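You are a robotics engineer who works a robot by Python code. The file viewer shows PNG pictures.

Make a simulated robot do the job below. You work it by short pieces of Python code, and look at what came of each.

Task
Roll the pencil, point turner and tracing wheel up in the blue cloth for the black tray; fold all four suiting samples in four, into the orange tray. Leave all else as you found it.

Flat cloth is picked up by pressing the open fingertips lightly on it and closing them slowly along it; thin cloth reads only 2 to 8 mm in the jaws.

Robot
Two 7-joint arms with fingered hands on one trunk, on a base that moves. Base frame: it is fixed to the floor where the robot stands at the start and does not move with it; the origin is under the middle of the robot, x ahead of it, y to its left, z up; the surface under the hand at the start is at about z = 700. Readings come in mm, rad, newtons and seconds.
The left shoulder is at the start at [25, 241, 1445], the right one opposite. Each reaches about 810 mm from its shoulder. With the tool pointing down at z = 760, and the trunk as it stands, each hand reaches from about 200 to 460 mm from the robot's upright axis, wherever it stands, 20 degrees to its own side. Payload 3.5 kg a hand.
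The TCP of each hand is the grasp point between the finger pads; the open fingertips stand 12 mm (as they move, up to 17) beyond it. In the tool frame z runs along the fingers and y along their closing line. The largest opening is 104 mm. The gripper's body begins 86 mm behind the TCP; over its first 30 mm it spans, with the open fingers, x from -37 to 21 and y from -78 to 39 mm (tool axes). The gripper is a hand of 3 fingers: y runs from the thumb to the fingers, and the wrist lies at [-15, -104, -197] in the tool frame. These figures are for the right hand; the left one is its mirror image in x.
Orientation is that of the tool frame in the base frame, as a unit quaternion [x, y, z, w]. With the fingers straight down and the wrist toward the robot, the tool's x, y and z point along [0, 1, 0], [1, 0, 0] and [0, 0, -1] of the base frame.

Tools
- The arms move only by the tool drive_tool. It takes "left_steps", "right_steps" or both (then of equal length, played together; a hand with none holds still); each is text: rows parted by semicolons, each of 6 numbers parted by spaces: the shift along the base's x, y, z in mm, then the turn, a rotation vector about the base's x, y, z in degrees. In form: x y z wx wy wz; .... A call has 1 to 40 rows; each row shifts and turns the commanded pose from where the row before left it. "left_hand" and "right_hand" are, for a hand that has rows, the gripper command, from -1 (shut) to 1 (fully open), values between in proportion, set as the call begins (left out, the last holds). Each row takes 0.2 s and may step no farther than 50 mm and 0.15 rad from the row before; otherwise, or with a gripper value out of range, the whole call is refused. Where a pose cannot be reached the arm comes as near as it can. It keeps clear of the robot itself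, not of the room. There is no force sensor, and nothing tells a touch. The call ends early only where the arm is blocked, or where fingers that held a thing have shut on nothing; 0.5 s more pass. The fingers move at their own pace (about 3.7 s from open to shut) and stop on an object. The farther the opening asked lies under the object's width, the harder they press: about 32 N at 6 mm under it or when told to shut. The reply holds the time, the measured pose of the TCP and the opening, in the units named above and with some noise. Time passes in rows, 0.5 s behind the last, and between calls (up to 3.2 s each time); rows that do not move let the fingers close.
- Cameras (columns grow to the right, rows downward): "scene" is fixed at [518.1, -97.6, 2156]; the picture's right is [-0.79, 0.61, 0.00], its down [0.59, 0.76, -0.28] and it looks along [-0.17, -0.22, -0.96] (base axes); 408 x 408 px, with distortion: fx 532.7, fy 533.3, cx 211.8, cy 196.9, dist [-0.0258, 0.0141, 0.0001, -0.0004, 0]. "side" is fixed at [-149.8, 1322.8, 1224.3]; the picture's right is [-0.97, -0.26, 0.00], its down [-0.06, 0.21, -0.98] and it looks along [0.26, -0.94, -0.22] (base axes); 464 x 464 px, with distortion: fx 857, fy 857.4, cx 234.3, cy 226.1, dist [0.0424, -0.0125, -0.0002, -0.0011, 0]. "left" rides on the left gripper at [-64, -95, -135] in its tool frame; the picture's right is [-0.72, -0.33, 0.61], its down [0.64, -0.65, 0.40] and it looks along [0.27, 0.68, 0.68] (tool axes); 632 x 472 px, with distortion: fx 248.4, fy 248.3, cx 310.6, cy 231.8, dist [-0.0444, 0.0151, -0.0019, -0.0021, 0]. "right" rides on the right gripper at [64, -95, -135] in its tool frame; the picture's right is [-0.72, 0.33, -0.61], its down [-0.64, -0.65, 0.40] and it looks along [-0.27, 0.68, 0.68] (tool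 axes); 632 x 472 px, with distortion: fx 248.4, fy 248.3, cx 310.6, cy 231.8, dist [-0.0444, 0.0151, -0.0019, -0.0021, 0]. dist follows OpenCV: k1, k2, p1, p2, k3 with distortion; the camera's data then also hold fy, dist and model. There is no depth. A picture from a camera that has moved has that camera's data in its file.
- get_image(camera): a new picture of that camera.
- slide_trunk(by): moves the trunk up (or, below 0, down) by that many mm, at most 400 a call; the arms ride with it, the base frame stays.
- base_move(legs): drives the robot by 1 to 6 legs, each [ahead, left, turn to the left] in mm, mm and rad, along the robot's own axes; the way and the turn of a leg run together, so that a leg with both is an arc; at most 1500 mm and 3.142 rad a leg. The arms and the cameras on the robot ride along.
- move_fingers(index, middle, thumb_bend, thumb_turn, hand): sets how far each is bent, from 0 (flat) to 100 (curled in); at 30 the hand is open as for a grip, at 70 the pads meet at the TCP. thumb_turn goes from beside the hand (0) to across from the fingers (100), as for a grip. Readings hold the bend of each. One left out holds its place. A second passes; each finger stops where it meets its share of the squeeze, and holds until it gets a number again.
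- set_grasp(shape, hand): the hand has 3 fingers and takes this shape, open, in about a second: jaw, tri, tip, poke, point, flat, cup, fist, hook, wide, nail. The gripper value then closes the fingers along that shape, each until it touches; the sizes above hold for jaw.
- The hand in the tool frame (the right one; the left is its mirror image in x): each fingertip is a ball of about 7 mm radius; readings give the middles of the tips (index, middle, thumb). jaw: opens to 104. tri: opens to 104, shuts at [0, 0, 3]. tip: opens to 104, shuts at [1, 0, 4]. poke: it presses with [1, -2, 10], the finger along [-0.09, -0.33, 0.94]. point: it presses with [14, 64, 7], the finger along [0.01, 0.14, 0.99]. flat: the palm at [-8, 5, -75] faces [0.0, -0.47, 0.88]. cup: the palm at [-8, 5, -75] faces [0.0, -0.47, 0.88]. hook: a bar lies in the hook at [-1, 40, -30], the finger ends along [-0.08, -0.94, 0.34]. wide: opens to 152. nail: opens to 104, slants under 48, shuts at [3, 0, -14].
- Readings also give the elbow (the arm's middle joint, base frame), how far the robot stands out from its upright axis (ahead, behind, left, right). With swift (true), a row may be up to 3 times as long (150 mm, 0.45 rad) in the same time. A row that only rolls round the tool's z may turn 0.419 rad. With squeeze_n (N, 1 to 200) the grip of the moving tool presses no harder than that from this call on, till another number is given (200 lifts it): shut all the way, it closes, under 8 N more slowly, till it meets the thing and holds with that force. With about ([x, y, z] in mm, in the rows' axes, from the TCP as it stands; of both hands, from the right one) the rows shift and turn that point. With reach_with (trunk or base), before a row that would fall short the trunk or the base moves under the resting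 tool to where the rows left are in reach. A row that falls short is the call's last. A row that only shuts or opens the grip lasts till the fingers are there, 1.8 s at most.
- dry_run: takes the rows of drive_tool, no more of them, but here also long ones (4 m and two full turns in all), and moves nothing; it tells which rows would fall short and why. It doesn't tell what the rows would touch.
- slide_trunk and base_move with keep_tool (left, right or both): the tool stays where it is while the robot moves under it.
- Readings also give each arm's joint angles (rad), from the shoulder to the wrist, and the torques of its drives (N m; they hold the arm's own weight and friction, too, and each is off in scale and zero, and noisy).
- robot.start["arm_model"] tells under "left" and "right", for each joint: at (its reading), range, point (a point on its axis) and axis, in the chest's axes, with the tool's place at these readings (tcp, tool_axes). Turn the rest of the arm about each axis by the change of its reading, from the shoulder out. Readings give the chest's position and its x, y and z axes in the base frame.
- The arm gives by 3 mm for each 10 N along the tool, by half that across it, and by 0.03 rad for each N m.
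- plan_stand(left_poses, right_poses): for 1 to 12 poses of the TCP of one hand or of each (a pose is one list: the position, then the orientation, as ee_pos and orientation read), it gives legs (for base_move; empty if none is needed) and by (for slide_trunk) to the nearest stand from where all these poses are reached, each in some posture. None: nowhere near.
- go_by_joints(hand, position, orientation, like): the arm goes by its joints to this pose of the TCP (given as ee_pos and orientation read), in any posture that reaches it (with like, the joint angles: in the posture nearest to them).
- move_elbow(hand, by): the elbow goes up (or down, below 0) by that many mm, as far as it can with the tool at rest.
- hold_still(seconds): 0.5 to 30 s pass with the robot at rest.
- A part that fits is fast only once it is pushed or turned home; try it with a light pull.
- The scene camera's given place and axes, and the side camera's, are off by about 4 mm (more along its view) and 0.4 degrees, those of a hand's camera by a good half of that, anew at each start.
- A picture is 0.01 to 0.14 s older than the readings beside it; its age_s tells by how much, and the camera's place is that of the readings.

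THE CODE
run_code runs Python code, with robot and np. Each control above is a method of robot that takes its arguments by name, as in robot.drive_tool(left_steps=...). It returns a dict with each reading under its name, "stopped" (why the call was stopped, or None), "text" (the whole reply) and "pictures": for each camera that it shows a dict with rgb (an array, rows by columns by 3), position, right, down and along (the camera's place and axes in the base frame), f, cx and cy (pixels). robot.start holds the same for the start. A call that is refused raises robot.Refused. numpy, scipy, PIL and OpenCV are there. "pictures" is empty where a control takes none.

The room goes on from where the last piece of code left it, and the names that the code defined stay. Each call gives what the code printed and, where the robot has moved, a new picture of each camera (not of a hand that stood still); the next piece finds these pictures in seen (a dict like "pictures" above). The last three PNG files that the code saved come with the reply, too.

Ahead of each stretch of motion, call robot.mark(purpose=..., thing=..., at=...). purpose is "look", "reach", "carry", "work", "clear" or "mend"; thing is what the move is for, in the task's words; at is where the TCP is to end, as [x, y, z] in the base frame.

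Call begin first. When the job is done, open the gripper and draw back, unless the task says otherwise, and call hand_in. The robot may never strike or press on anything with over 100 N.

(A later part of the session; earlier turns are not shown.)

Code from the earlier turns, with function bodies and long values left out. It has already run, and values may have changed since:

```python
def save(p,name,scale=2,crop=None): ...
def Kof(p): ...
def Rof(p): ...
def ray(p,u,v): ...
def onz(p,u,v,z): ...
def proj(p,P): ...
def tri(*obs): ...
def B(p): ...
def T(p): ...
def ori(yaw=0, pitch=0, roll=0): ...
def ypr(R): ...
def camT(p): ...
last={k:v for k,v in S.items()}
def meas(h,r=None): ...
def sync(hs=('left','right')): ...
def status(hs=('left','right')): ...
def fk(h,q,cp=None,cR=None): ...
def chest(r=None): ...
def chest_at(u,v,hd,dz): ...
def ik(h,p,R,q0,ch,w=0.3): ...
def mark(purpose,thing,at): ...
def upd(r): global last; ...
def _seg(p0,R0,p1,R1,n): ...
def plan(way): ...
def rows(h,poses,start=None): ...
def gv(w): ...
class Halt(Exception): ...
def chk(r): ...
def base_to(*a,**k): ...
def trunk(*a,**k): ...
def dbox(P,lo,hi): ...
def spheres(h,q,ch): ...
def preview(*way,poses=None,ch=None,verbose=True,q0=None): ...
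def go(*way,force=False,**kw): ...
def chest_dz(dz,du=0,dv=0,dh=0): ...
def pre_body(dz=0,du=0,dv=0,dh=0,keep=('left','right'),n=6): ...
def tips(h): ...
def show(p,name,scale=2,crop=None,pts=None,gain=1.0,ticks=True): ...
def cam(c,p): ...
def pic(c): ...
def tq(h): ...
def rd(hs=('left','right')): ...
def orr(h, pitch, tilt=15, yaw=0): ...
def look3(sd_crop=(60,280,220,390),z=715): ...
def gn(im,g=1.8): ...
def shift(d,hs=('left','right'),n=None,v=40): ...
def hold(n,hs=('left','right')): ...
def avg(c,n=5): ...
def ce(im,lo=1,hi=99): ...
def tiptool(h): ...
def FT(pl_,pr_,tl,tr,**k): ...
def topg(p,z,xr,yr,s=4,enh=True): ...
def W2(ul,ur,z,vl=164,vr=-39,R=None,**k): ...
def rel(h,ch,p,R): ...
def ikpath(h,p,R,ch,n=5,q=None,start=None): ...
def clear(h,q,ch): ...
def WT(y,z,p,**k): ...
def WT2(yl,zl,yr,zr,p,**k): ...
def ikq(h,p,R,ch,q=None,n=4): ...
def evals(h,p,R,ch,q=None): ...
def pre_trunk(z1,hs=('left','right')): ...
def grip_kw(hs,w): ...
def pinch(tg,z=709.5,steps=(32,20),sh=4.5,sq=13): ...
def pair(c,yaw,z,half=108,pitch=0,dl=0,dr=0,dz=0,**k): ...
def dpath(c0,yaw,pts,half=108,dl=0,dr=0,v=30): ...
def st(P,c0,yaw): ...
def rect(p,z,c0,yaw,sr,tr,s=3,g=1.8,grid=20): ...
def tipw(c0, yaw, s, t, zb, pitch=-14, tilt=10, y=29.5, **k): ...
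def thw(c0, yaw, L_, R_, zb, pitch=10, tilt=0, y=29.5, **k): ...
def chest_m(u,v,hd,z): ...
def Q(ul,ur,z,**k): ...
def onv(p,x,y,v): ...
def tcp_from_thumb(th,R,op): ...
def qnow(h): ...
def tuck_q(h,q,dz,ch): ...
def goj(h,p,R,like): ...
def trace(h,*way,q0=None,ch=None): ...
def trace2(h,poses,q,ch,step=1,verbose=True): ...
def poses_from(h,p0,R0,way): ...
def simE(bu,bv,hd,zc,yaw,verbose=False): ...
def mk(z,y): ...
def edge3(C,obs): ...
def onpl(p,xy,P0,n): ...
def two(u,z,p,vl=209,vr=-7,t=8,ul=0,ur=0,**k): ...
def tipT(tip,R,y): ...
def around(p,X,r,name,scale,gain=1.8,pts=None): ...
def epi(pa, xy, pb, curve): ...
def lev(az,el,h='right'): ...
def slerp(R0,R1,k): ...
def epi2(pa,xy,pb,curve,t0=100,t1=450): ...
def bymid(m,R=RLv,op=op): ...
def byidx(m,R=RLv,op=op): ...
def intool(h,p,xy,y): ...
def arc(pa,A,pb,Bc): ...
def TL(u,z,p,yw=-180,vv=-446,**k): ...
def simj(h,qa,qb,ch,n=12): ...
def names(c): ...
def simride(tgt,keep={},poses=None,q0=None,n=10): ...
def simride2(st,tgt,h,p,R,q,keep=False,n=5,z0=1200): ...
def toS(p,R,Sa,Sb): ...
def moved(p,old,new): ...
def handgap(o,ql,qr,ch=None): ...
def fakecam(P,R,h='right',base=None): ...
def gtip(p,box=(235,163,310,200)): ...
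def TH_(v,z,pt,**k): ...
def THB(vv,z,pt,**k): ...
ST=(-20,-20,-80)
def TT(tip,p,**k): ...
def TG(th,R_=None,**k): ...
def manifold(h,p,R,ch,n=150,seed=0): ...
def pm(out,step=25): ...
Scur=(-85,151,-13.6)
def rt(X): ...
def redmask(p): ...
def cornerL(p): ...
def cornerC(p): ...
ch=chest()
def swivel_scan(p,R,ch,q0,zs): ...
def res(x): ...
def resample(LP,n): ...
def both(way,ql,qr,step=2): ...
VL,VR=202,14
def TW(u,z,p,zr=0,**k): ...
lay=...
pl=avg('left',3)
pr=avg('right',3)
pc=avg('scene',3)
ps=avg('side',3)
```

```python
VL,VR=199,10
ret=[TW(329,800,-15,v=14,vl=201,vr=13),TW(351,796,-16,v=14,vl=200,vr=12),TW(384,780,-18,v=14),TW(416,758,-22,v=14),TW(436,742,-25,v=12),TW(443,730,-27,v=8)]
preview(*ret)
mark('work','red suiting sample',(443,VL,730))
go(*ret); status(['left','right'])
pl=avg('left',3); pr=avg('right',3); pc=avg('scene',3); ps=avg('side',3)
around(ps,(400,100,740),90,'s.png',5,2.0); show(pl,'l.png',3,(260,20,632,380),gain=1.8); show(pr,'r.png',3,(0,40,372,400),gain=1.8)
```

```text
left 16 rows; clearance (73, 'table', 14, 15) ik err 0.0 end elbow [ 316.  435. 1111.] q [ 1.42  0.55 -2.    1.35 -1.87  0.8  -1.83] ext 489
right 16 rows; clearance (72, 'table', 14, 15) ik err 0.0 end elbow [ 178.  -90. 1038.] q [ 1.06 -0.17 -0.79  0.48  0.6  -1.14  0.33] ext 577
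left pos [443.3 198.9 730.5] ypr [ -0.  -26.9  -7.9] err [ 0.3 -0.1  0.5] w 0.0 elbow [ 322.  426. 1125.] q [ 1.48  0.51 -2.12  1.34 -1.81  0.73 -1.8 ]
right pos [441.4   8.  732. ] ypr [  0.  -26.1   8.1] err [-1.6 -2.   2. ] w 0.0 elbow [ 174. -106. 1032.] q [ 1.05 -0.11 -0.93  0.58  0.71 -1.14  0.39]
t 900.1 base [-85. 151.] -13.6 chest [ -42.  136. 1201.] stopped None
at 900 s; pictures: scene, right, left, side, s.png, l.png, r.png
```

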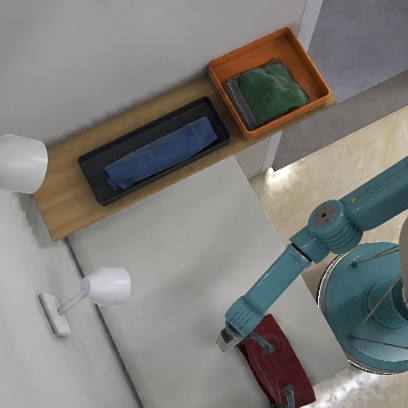

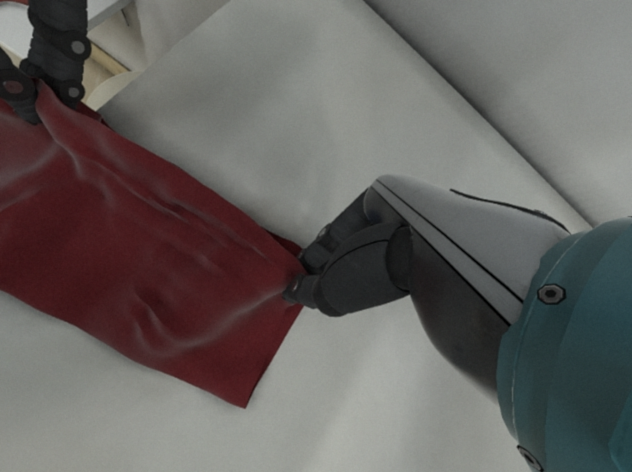

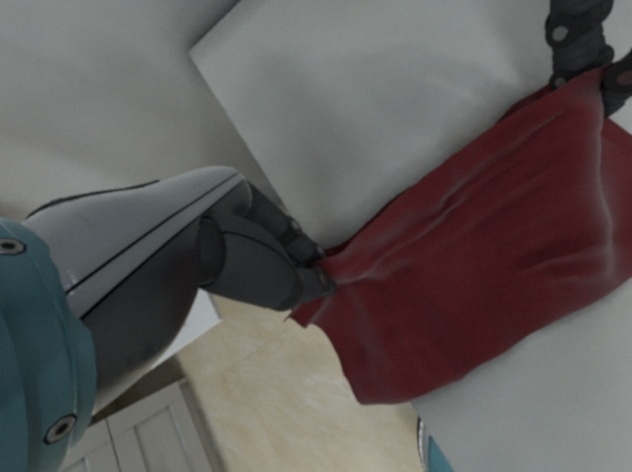

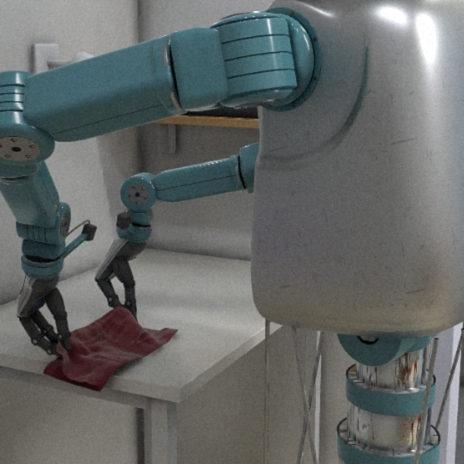

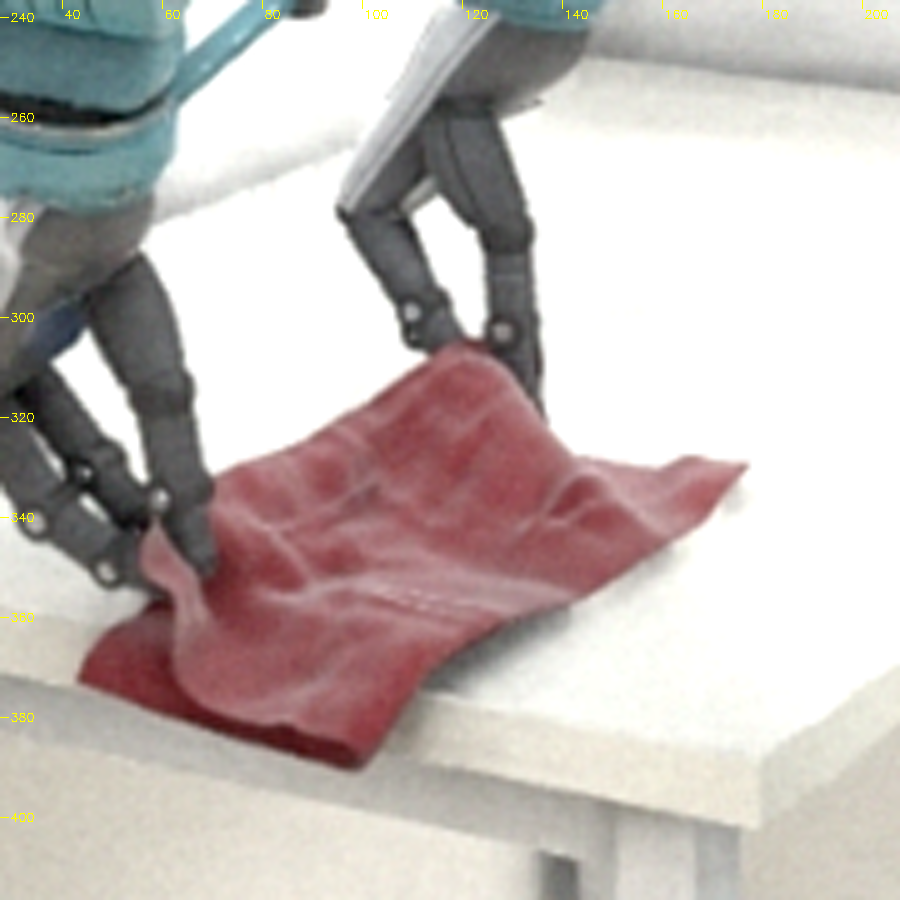

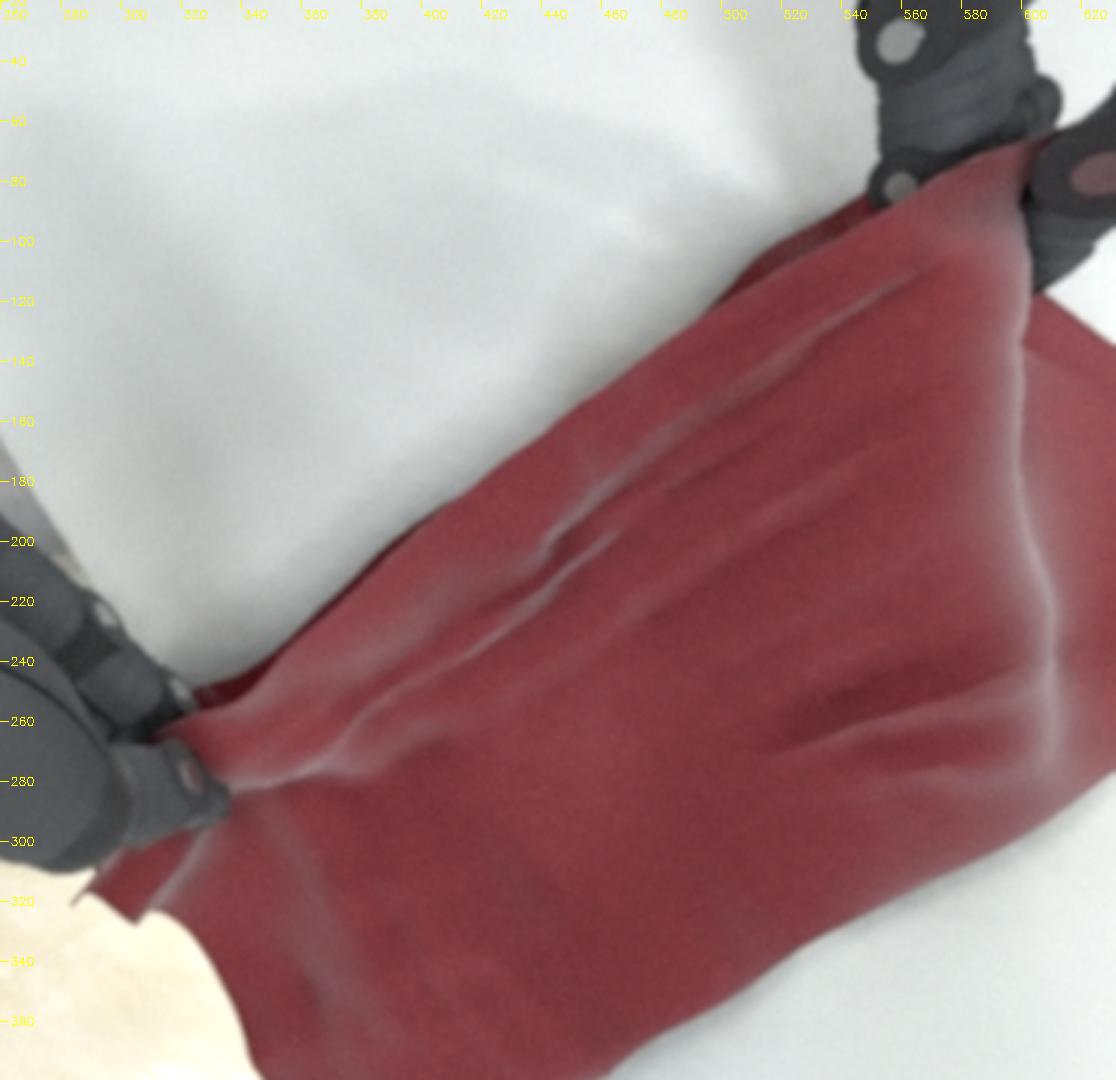

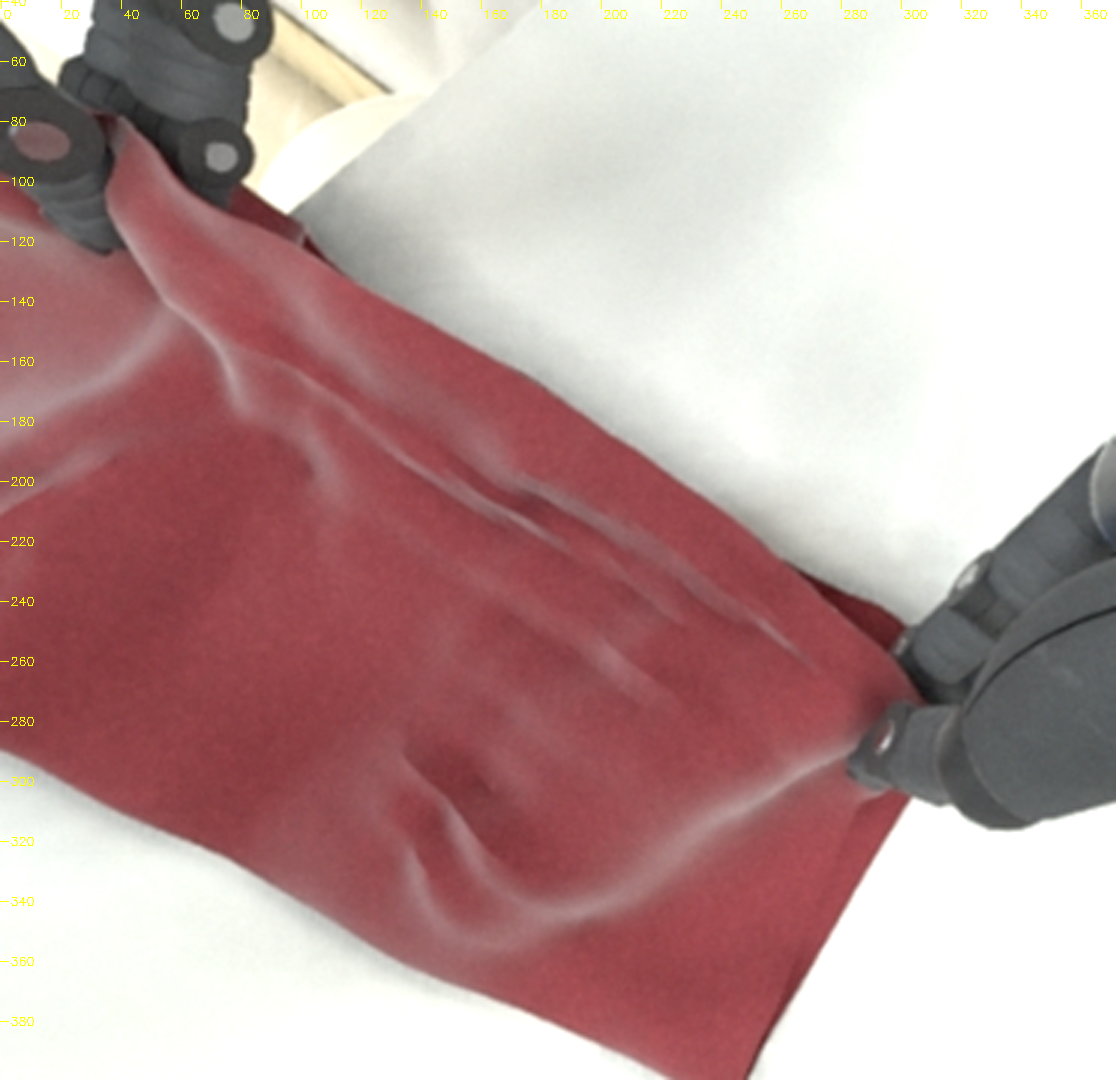

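```python
for xy in [(246,408),(200,385),(140,363),(70,322),(0,289)]: print('R fold',onz(pr,*xy,707).round())
for xy in [(360,404),(410,400),(460,378),(530,333),(632,276)]: print('L fold',onz(pl,*xy,707).round())
print(tri((pr,246,408),(ps,177,329.5)),tri((pl,360,404),(ps,99,390)))
print('top edge',[epi2(pr,xy,pl,[(345,250),(400,196),(440,165),(480,132),(520,108),(550,90),(580,73)],100,300)[0] for xy in [(80,115),(120,135),(175,165),(230,203),(270,235)]])
```

```text
R fold [348. -15. 707.]
R fold [348.  22. 707.]
R fold [342.  63. 707.]
R fold [344. 111. 707.]
R fold [342. 152. 707.]
L fold [354. 229. 707.]
L fold [341. 196. 707.]
L fold [339. 160. 707.]
L fold [342. 108. 707.]
L fold [343.  44. 707.]
(array([349.4, -14.3, 707.9]), [1.0, 1.0]) (array([347.3, 236.6, 688. ]), [0.7, 0.7])
top edge [array([447.1, 167.4, 746.3]), array([450.8, 146.1, 746.1]), array([454.2, 111.7, 749.9]), array([445. ,  68.3, 792.4]), array([446.6,  45.1, 777.7])]
at 900 s; pictures: none, as the robot has not moved
```

```python
rel=[TW(443,729,-27,n=2),TW(444,731,-27,n=2),TW(454,735,-26,n=2),TW(467,746,-21,n=2),TW(471,772,-9,n=2)]
preview(*rel)
mark('clear','red suiting sample',(471,VL,772))
go(*rel,L=32,R=32); status(['left','right'])
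pl=avg('left',3); pr=avg('right',3); pc=avg('scene',3); ps=avg('side',3)
around(ps,(400,100,740),90,'s.png',5,2.0); show(pl,'l.png',2,gain=1.8); show(pr,'r.png',2,gain=1.8)
```

```text
left 10 rows; clearance (72, 'table', 14, 1) ik err 0.0 end elbow [ 323.  447. 1154.] q [ 1.59  0.58 -2.18  1.62 -2.38  0.79 -1.29] ext 443
right 10 rows; clearance (71, 'table', 14, 0) ik err 0.0 end elbow [ 145. -149. 1000.] q [ 0.93  0.05 -0.92  1.06  0.49 -1.09  0.58] ext 530
left pos [471.6 199.4 772.4] ypr [ 0.1 -9.  -8.1] err [0.6 0.4 0.4] w 32.9 elbow [ 321.  452. 1147.] q [ 1.57  0.61 -2.13  1.62 -2.39  0.81 -1.32]
right pos [469.9   7.3 773.1] ypr [-0.4 -8.5  7.8] err [-1.1 -2.7  1.1] w 32.9 elbow [ 162. -181. 1031.] q [ 1.09  0.16 -1.28  1.09  0.71 -0.99  0.8 ]
t 903.4 base [-85. 151.] -13.6 chest [ -41.  136. 1200.] stopped None
at 903 s; pictures: scene, right, left, side, s.png, l.png, r.png
```

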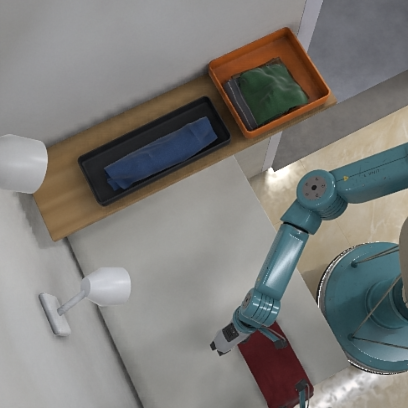

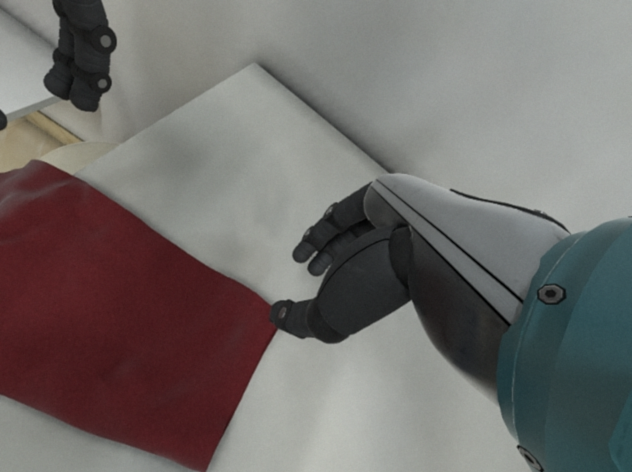

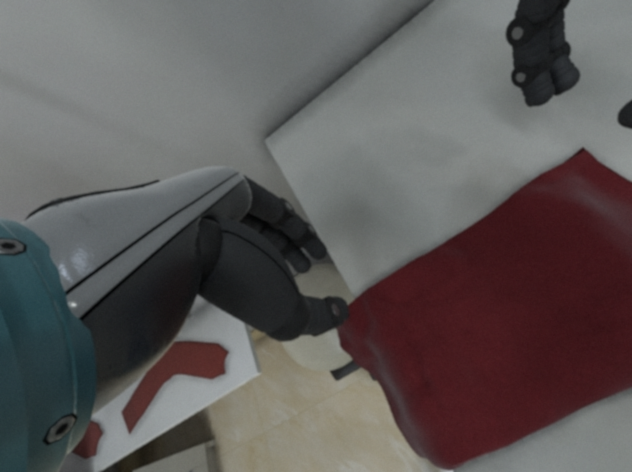

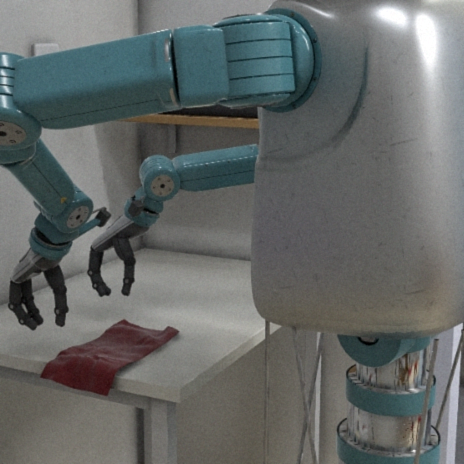

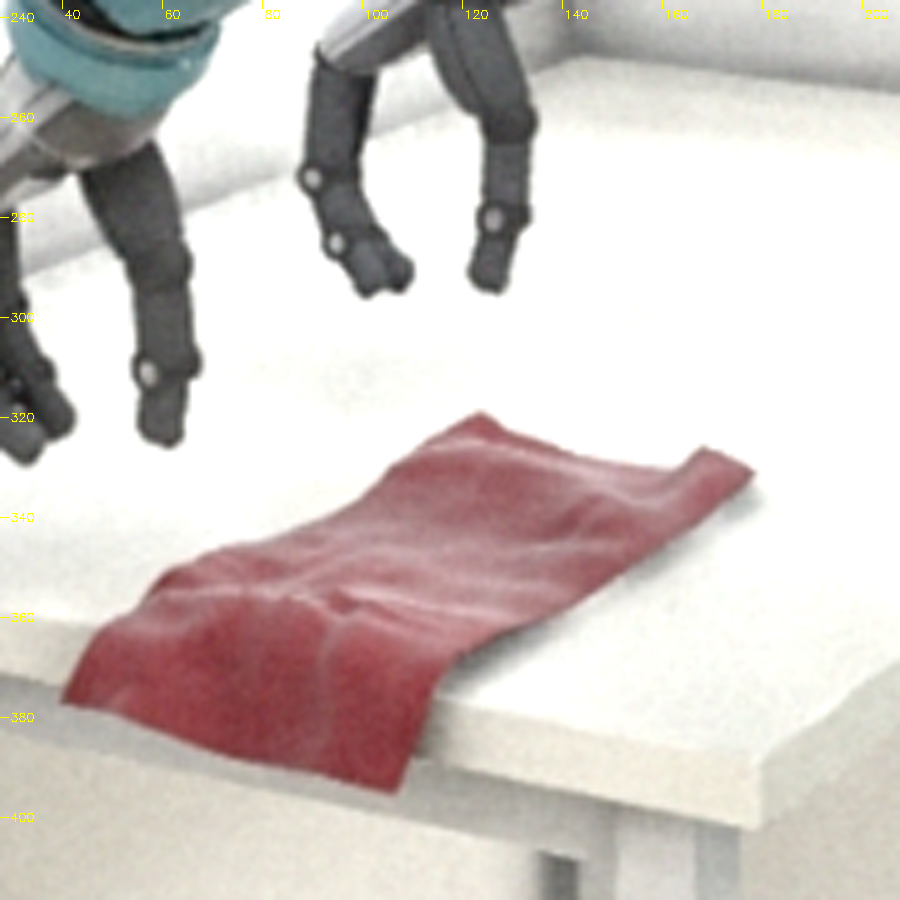

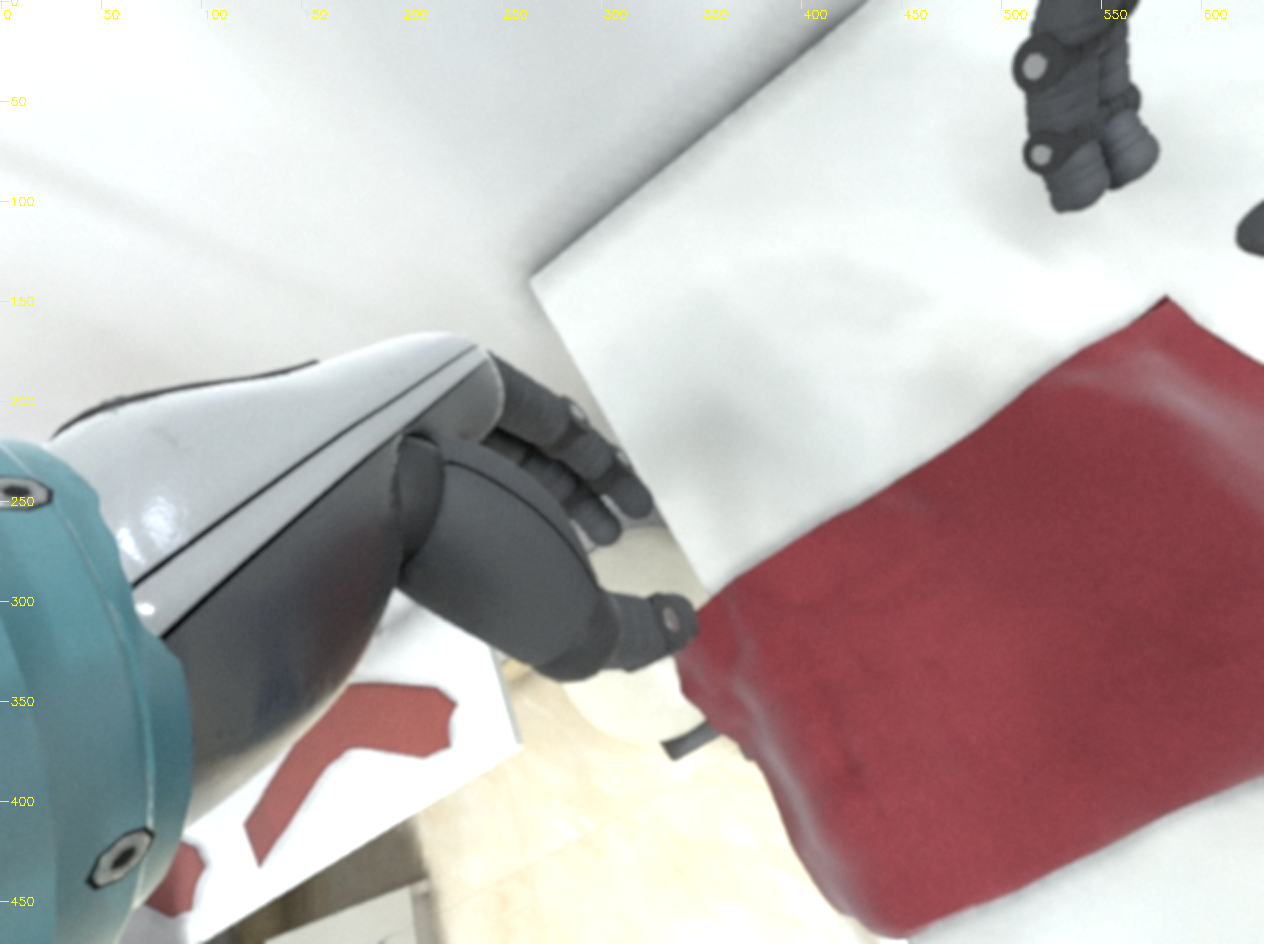

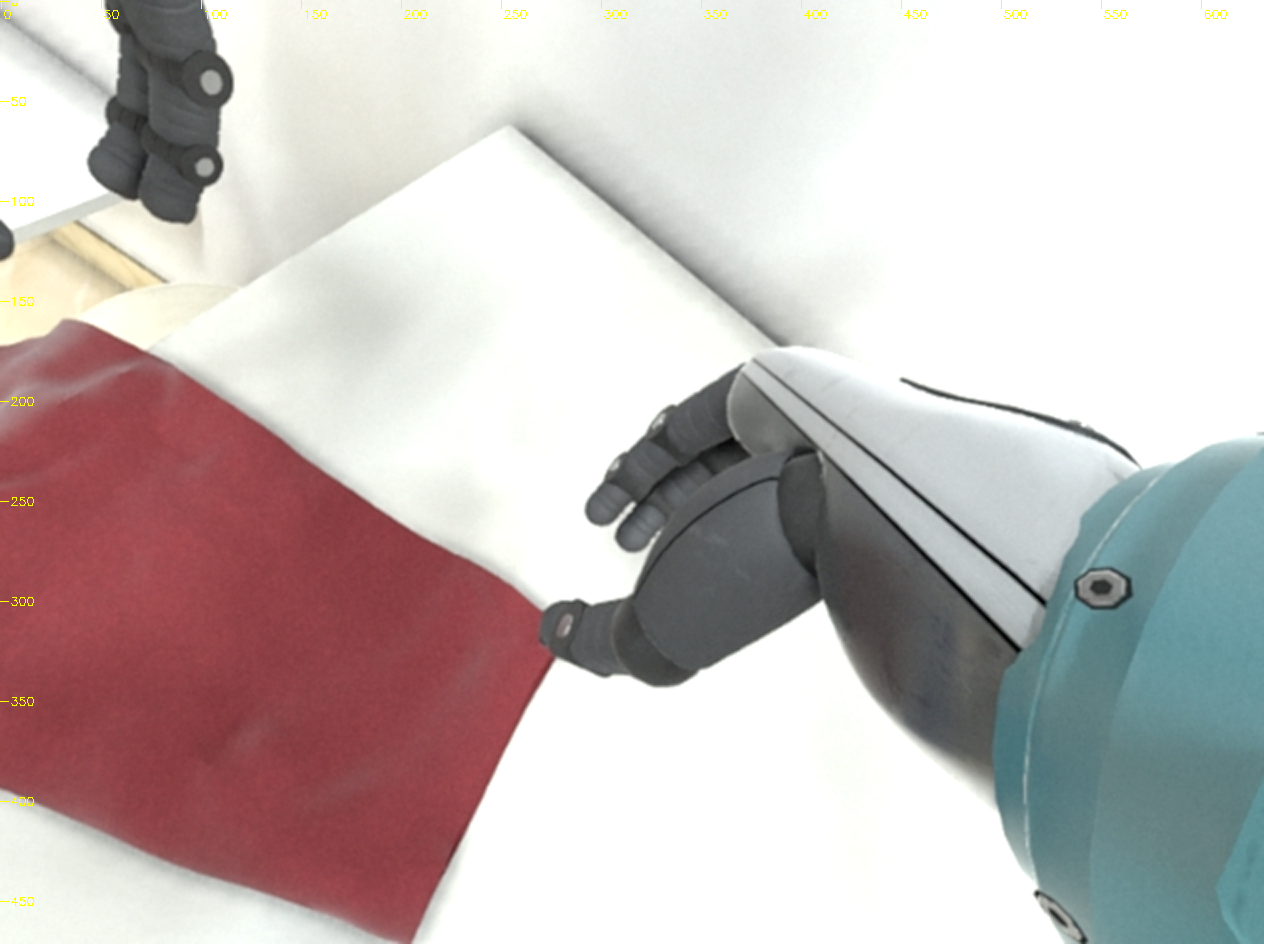

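```python
print('far corner',tri((ps,40,377),(pr,32,159)),'near',[onv(ps,107,395,vv).round() for vv in (220,228,236)])
print([onz(pl,*xy,707).round() for xy in [(583,148),(530,183),(450,240),(366,290),(455,468),(540,430),(632,388)]])
print([onz(pr,*xy,707).round() for xy in [(205,471),(235,402),(277,328),(100,436),(0,394)]])
um=402
ch11=chest_m(*Scur,1100)
print('pre'); pm(manifold('left',(um+3,280,800),ori(-88,42),ch,70),60)
print('scoop'); pm(manifold('left',*THB(186,648,76)['left'],ch11,70),60)
```

```text
far corner (array([465.2, 232.2, 687.2]), [0.1, 0.1]) near [array([345., 220., 674.]), array([339., 228., 678.]), array([334., 236., 682.])]
[array([465., -19., 707.]), array([465.,  26., 707.]), array([462., 102., 707.]), array([466., 184., 707.]), array([339., 195., 707.]), array([339., 139., 707.]), array([340.,  86., 707.])]
[array([347., -14., 707.]), array([388., -10., 707.]), array([450., -14., 707.]), array([342.,  55., 707.]), array([342., 113., 707.])]
pre
[146. 417. 921.] [ 0.38  0.21  0.45  1.2   1.44 -1.78 -1.67] 0.23
[139. 475. 935.] [ 0.31  0.44  0.11  1.2  -1.35  1.53  1.46] 0.48
[158. 538. 982.] [ 0.37  0.75 -0.42  1.2   2.31 -1.22 -1.84] 0.56
[167. 549. 996.] [ 0.42  0.82 -0.58  1.2  -0.69  1.17  1.24] 0.84
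[ 222.  565. 1067.] [ 0.93  1.   -1.55  1.2   0.04  1.04  0.83] 0.97
[ 242.  557. 1088.] [ 1.15  0.98 -1.91  1.2  -2.85 -1.06 -2.46] 0.01
scoop
[220. 369. 838.] [ 0.66  0.1   0.51  0.44  1.62 -1.93 -2.18] 0.07
[220. 368. 839.] [ 0.67  0.09  0.55  0.44 -1.55  1.94  0.96] 0.07
[239. 413. 856.] [ 0.76  0.39 -1.13  0.44  0.04  1.71  0.71] 0.3
[246. 414. 862.] [ 0.82  0.41 -1.41  0.44 -2.86 -1.72 -2.49] 0.0
at 903 s; pictures: none, as the robot has not moved
```

```python
PS_,RS_=np.array((um+3,290,800.)),ori(-88,42)
for nm,q0 in (('flip',[0.35,0.5,0.0,1.2,-1.25,1.5,1.45]),('norm',[0.35,0.5,0.0,1.2,1.9,-1.5,-1.7])):
    qt,e,pts=ik('left',PS_,RS_,q0,ch); print(nm,qt.round(2),e,pts[3].round())
    qa=qnow('left'); Bq=spheres('right',qnow('right'),ch)
    for k in np.linspace(0,1,9):
        q=qa+(qt-qa)*k; t,Rt,pp=fk('left',q,*ch); A=spheres('left',q,ch)
        D=np.linalg.norm(A[:,None,:3]-Bq[None,:,:3],axis=2)-A[:,None,3]-Bq[None,:,3]
        print(t.round(),Rt[:,2].round(2),pp[3].round(),clear('left',q,ch),'gap',round(D.min()),'cam',A[-1,:3].round())
    globals()['q_'+nm]=qt
```

```text
flip [ 0.31  0.51  0.03  1.18 -1.25  1.49  1.43] 7.574275206012498e-06 [141. 492. 944.]
[471. 200. 772.] [-0.16 -0.14 -0.98] [ 320.  452. 1147.] (126, 'table', 14) gap 59 cam [400. 155. 928.]
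[466. 146. 782.] [-0.17 -0.5  -0.85] [ 314.  448. 1113.] (122, 'table', 14) gap 49 cam [444. 127. 957.]
[468. 116. 794.] [-0.04 -0.75 -0.66] [ 302.  446. 1080.] (114, 'table', 14) gap 74 cam [490. 141. 968.]
[472. 110. 801.] [ 0.18 -0.83 -0.53] [ 286.  448. 1049.] (107, 'table', 14) gap 81 cam [521. 187. 953.]
[473. 124. 801.] [ 0.39 -0.77 -0.51] [ 265.  452. 1021.] (106, 'table', 14) gap 102 cam [523. 247. 918.]
[466. 151. 795.] [ 0.47 -0.64 -0.61] [240. 459. 996.] (113, 'table', 14) gap 124 cam [495. 306. 877.]
[450. 188. 790.] [ 0.39 -0.55 -0.74] [211. 468. 974.] (128, 'table', 14) gap 141 cam [445. 356. 845.]
[429. 234. 791.] [ 0.21 -0.56 -0.8 ] [178. 479. 956.] (153, 'table', 14) gap 180 cam [389. 401. 832.]
[405. 290. 800.] [ 0.02 -0.67 -0.74] [141. 492. 944.] (196, 'table', 14) gap 243 cam [335. 449. 837.]
norm [ 0.31  0.51  0.04  1.18  1.89 -1.49 -1.71] 7.801542759262581e-06 [141. 491. 943.]
[471. 200. 772.] [-0.16 -0.14 -0.98] [ 320.  452. 1147.] (126, 'table', 14) gap 59 cam [400. 155. 928.]
[413.  70. 816.] [-0.42 -0.68 -0.6 ] [ 314.  448. 1113.] (131, 'table', 14) gap 45 cam [417. 115. 987.]
[445.  -5. 925.] [-0.22 -0.97  0.03] [ 302.  446. 1080.] (181, 'table', 14) gap 22 cam [ 471.  132. 1035.]
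[ 552.   27. 1002.] [ 0.33 -0.81  0.48] [ 286.  448. 1049.] (202, 'wall', 14) gap 72 cam [ 526.  199. 1031.]
[647. 140. 975.] [ 0.86 -0.32  0.4 ] [ 265.  452. 1021.] (155, 'wall', 14) gap 130 cam [543. 282. 975.]
[654. 253. 863.] [ 0.98  0.14 -0.12] [240. 459. 996.] (138, 'table', 14) gap 173 cam [509. 346. 902.]
[572. 299. 756.] [ 0.67  0.2  -0.71] [211. 468. 974.] (107, 'table', 14) gap 219 cam [446. 381. 850.]
[470. 288. 733.] [ 0.24 -0.16 -0.96] [178. 479. 956.] (123, 'table', 14) gap 216 cam [386. 407. 833.]
[405. 290. 800.] [ 0.02 -0.67 -0.74] [141. 491. 943.] (196, 'table', 14) gap 243 cam [335. 449. 837.]
at 903 s; pictures: none, as the robot has not moved
```

```python
def chain(q,poses,chx,n=6,label=''):
    prev=None
    for p,R in poses:
        p=np.array(p,float)
        if prev is not None:
            for k in np.linspace(0,1,n+1)[1:-1]: q,e,pts=ik('left',prev[0]+(p-prev[0])*k,slerp(prev[1],R,k),q,chx)
        q,e,pts=ik('left',p,R,q,chx); prev=(p,R)
        print(label,p.round(),q.round(2),round(e,1),pts[3].round(),clear('left',q,chx))
    return q
for zc in (1100,1070):
    chz=chest_m(*Scur,zc); print('chest',zc)
    sc=[(PS_,RS_)]+[THB(*a)['left'] for a in [(262,662,60),(235,657,70),(210,660,72),(208,672,72),(209,687,70),(209,702,66)]]
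    q=chain(q_flip,sc,chz)
lift=[((um,207,713),ori(-90,56)),((um,200,750),ori(-90,42)),((um,175,830),ori(-90,22)),((um,150,900),ori(-90,12)),((um,150,960),ori(-90,10))]
q=chain(q,lift,chz,label='lift')
ch15=chest_m(*Scur,zc+400)
pT=toS((158,-432,1388),ori(-172,-10),ST,Scur)
q=chain(q,[((um,150,1360),ori(-90,10)),pT],ch15,label='up')
chT=chest_m(*ST,zc+400)
q=chain(q,[((158,-432,1388),ori(-172,-10))]+[TL(u,z+22,p,yw,vv)['left'] for u,z,p,yw,vv in [(98,1332,-38,-190,-416),(92,1316,-38,-188,-413),(128,1274,-38,-186,-416),(213,1200,-30,-182,-431),(130,1125,-30,-180,-437),(82,1152,-12,-180,-437)]],chT,label='tray')
```

```text
chest 1100
 [405. 290. 800.] [ 0.23  0.63  0.13  1.65 -1.17  1.4   1.77] 0.0 [135. 532. 855.] (196, 'table', 14)
 [402. 241. 705.] [ 0.39  0.48 -0.15  1.03 -0.89  1.52  1.2 ] 0.0 [166. 476. 835.] (101, 'table', 14)
 [402. 222. 703.] [ 0.5   0.43 -0.32  0.77 -0.67  1.63  1.01] 0.0 [192. 453. 838.] (85, 'table', 14)
 [402. 198. 706.] [ 0.52  0.41 -0.39  0.76 -0.61  1.6   0.98] 0.0 [195. 443. 837.] (65, 'table', 14)
 [402. 196. 718.] [ 0.49  0.43 -0.38  0.87 -0.6   1.55  1.02] 0.0 [187. 452. 836.] (69, 'table', 14)
 [402. 196. 733.] [ 0.44  0.47 -0.36  1.02 -0.62  1.45  1.09] 0.0 [177. 467. 836.] (78, 'table', 14)
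 [402. 192. 747.] [ 0.41  0.54 -0.38  1.19 -0.62  1.32  1.16] 0.0 [171. 487. 842.] (87, 'table', 14)
chest 1070
 [405. 290. 800.] [ 0.24  0.66  0.16  1.72 -1.15  1.39  1.86] 0.0 [139. 539. 832.] (196, 'table', 14)
 [402. 241. 705.] [ 0.34  0.51 -0.11  1.2  -0.88  1.46  1.3 ] 0.0 [154. 488. 806.] (101, 'table', 14)
 [402. 222. 703.] [ 0.41  0.44 -0.19  1.   -0.74  1.56  1.15] 0.0 [170. 464. 802.] (85, 'table', 14)
 [402. 198. 706.] [ 0.43  0.42 -0.25  0.99 -0.69  1.52  1.12] 0.0 [173. 455. 800.] (65, 'table', 14)
 [402. 196. 718.] [ 0.41  0.43 -0.25  1.07 -0.68  1.48  1.16] 0.0 [168. 460. 800.] (69, 'table', 14)
 [402. 196. 733.] [ 0.37  0.46 -0.23  1.19 -0.7   1.41  1.23] 0.0 [161. 471. 801.] (78, 'table', 14)
 [402. 192. 747.] [ 0.35  0.52 -0.25  1.33 -0.73  1.3   1.31] 0.0 [158. 487. 807.] (87, 'table', 14)
lift [402. 207. 713.] [ 0.35  0.59 -0.3   1.35 -0.82  1.24  1.33] 0.0 [160. 505. 818.] (76, 'table', 14)
lift [402. 200. 750.] [ 0.37  0.73 -0.31  1.67 -1.07  1.05  1.71] 0.0 [168. 536. 841.] (104, 'table', 14)
lift [402. 175. 830.] [ 0.64  0.69 -0.32  1.97 -1.59  1.26  2.44] 0.0 [224. 513. 859.] (184, 'table', 14)
lift [402. 150. 900.] [ 0.96  0.57 -0.41  2.   -1.71  1.54  2.76] 0.0 [287. 466. 893.] (257, 'table', 14)
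lift [402. 150. 960.] [ 1.13  0.49 -0.37  1.96 -1.68  1.71  2.87] 0.0 [317. 437. 922.] (256, 'table', 5)
up [ 402.  150. 1360.] [ 1.02  0.41 -0.41  1.65 -1.74  1.69  2.68] 0.0 [ 268.  427. 1345.] (285, 'wall', 11)
up [ 364.  149. 1388.] [ 1.41  0.44 -0.86  1.56 -1.5   1.79  2.65] 0.0 [ 295.  418. 1442.] (305, 'wall', 11)
tray [ 158. -432. 1388.] [ 1.41  0.44 -0.86  1.56 -1.5   1.79  2.65] 0.0 [ 377. -261. 1442.] (58, 'rwall', 11)
tray [  98. -416. 1354.] [ 1.65  0.16 -1.33  1.5  -1.51  1.84  2.57] 0.0 [ 295. -295. 1502.] (71, 'rwall', 11)
tray [  92. -413. 1338.] [ 1.63  0.16 -1.35  1.51 -1.53  1.81  2.62] 0.0 [ 293. -296. 1493.] (73, 'rwall', 11)
tray [ 128. -416. 1296.] [ 1.52  0.27 -1.36  1.59 -1.62  1.79  2.61] 0.0 [ 324. -288. 1461.] (68, 'rwall', 11)
tray [ 213. -431. 1222.] [ 1.31  0.53 -1.28  1.61 -1.71  1.64  2.4 ] 0.0 [ 394. -243. 1407.] (49, 'rwall', 11)
tray [ 130. -437. 1147.] [ 1.26  0.31 -1.45  1.46 -1.8   1.46  2.53] 0.0 [ 334. -270. 1382.] (43, 'rwall', 11)
tray [  82. -437. 1174.] [ 1.21  0.36 -1.32  1.5  -1.65  1.32  2.46] 0.0 [ 347. -261. 1372.] (43, 'rwall', 11)
at 903 s; pictures: none, as the robot has not moved
```

```python
mark('reach','red suiting sample',(um,207,713))
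goj('left',PS_,RS_,q_flip); status(['left'])
upd(robot.slide_trunk(by=-100,keep_tool='right')); sync(); status(['left','right'])
pl=avg('left',3); ps=avg('side',3); pr=avg('right',3)
show(pl,'l.png',2,gain=1.8); around(ps,(400,200,720),90,'s.png',5,2.0)
```

```text
left pos [404.4 290.3 799.7] ypr [-88.1  42.2  -0.1] err [0. 0. 0.] w 32.9 elbow [141. 490. 943.] q [ 0.31  0.51  0.04  1.18 -1.26  1.5   1.43]
t 907.2 base [-85. 151.] -13.6 chest [ -41.  136. 1200.] stopped None
left pos [405.  290.3 700.1] ypr [-88.2  42.    0.1] err [0. 0. 0.] w 32.9 elbow [160. 555. 885.] q [ 0.31  0.82 -0.35  1.34 -0.8   1.2   1.29]
right pos [469.6   6.9 774.9] ypr [-0.4 -8.6  7.8] err [0. 0. 0.] w 32.9 elbow [ 195. -228.  954.] q [ 1.27  0.28 -1.2   1.52  0.74 -1.31  0.94]
t 909.5 base [-85. 151.] -13.6 chest [  -8.  128. 1100.] stopped None
at 909 s; pictures: scene, left, side, l.png, s.png
```

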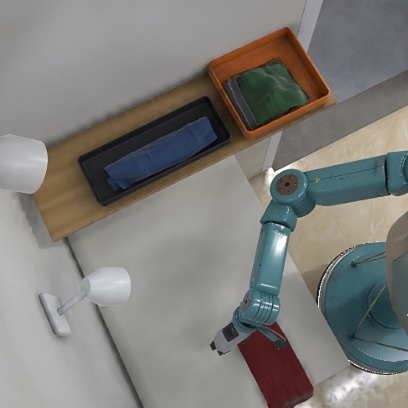

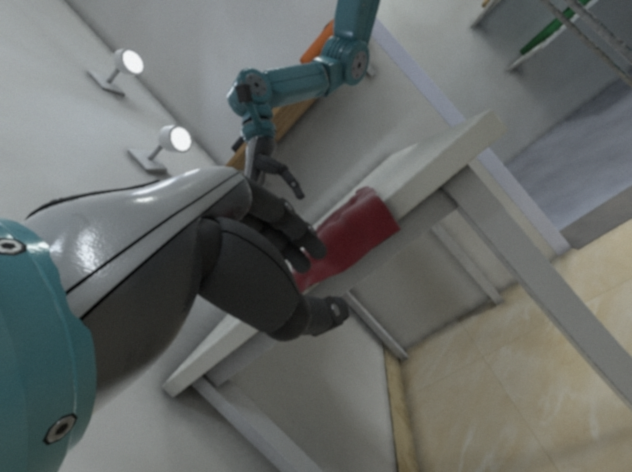

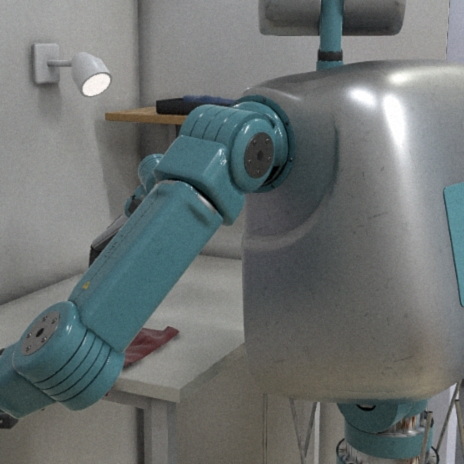

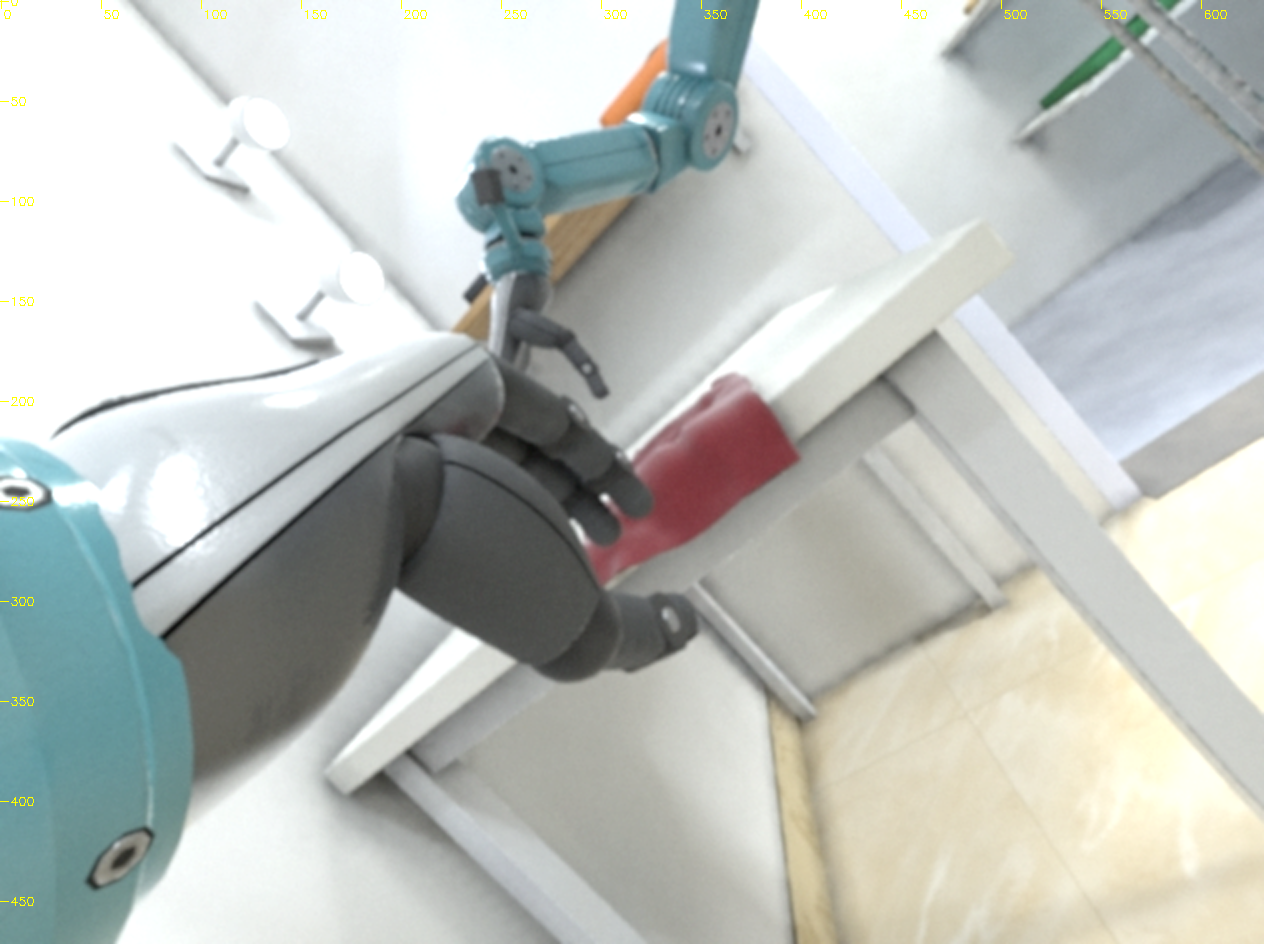

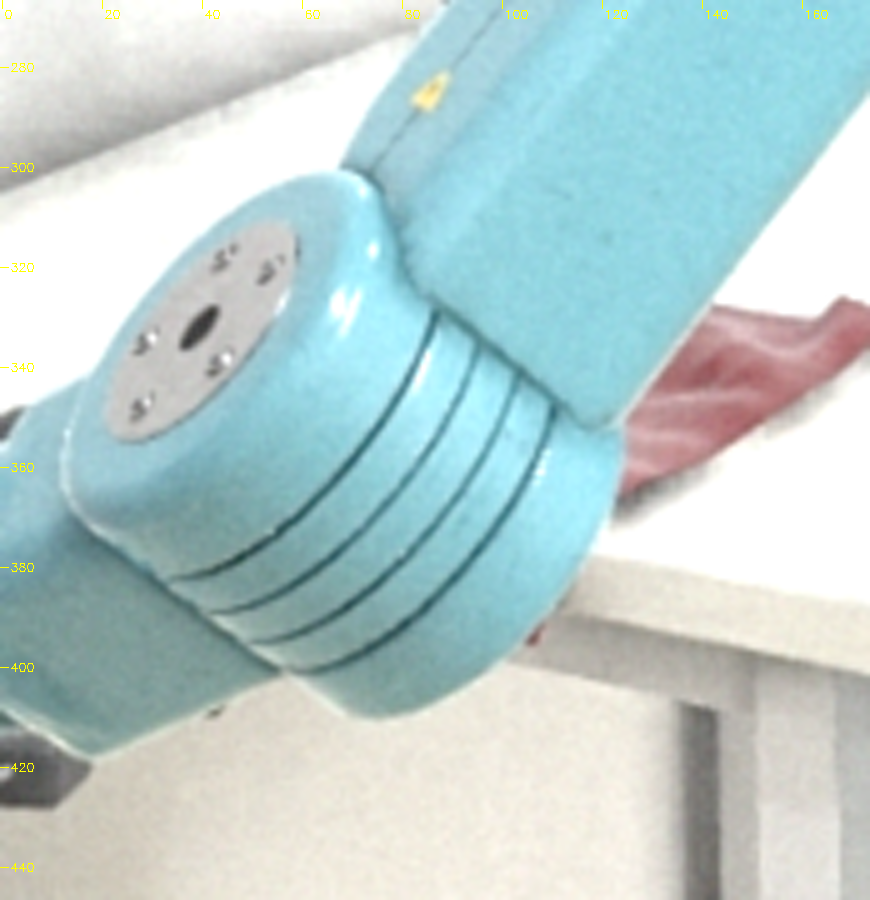

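```python
print(tri((pl,399,229.5),(ps,107,395.5)))
edgeS=[(40,377),(50,379),(65,385),(78,390),(90,391),(107,395)]
for xy in [(399,229.5),(380,243),(362,256),(345,269),(325,279),(305,290)]: print(xy,epi2(pl,xy,ps,edgeS,100,400))
show(pl,'l.png',6,(280,170,420,310),gain=2.2)
print(tips('left').round())
```

```text
(array([345.2, 219.7, 672.3]), [0.2, 0.2])
(399, 229.5) (array([345.1, 219.4, 672.1]), 0.7, array([107., 395.]))
(380, 243) (array([366.5, 217.5, 672.6]), 0.1, array([ 96.5, 392.5]))
(362, 256) (array([386. , 225. , 675.5]), 0.1, array([ 83.5, 390.5]))
(345, 269) (array([407.5, 223.5, 675.2]), 0.0, array([ 73. , 388.1]))
(325, 279) (array([429.2, 225.3, 680.1]), 0.2, array([ 61.2, 383.5]))
(305, 290) (array([453.1, 226. , 684.1]), 0.1, array([ 48.7, 378.7]))
[[400. 270. 713.]
 [416. 271. 713.]
 [405. 306. 682.]]
at 909 s; pictures: l.png
```

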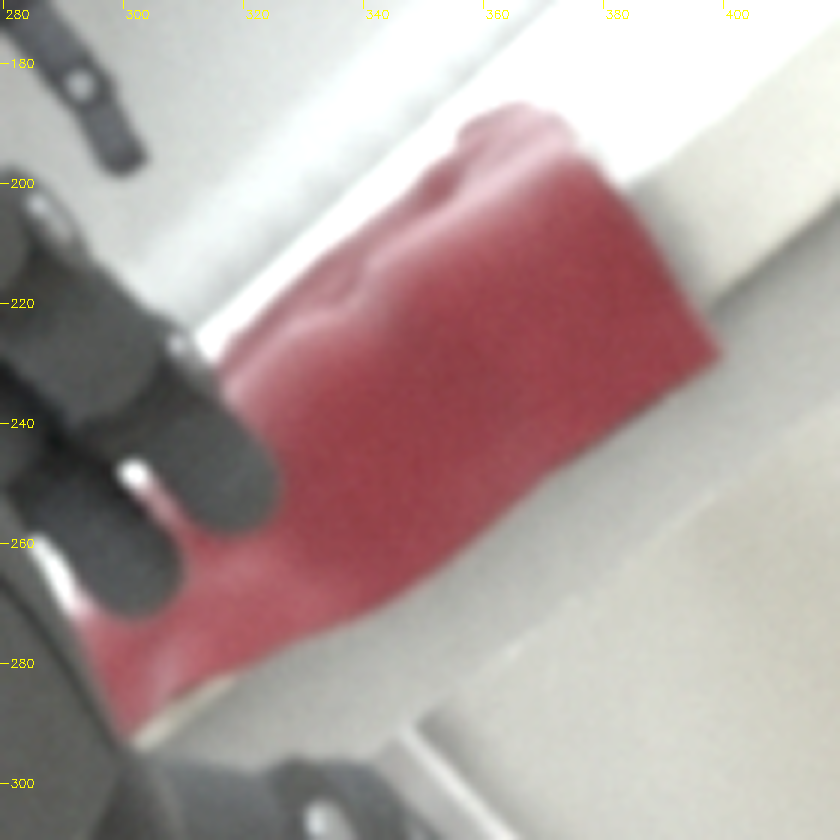

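```python
w=[THB(262,656,60,n=9),THB(238,652,72,v=12),THB(206,652,75,v=12),THB(205.5,664,75,v=8),THB(207.5,673,74,v=6),THB(209,687,71,v=7),THB(209,701,66,v=7)]
preview(*w)
go(*w,L=80); status(['left']); print(tips('left').round())
pl=avg('left',3); pr=avg('right',3)
show(pl,'l.png',4,(240,150,480,400),gain=2.2); around(pr,(402,210,705),70,'r.png',6,2.0)
```

```text
left 22 rows; clearance (61, 'table', 14, 13) ik err 0.0 end elbow [203. 519. 878.] q [ 0.55  0.75 -0.81  1.22 -0.22  1.22  0.93] ext 508
left pos [401.3 192.9 745.2] ypr [-89.1  66.1  -0.8] err [-0.7  0.5 -0.4] w 78.3 elbow [169. 486. 840.] q [ 0.39  0.55 -0.35  1.22 -0.63  1.33  1.17]
t 914.2 base [-85. 151.] -13.6 chest [  -8.  128. 1100.] stopped None
[[395. 170. 786.]
 [413. 170. 787.]
 [401. 209. 700.]]
at 914 s; pictures: scene, left, side, l.png, r.png
```

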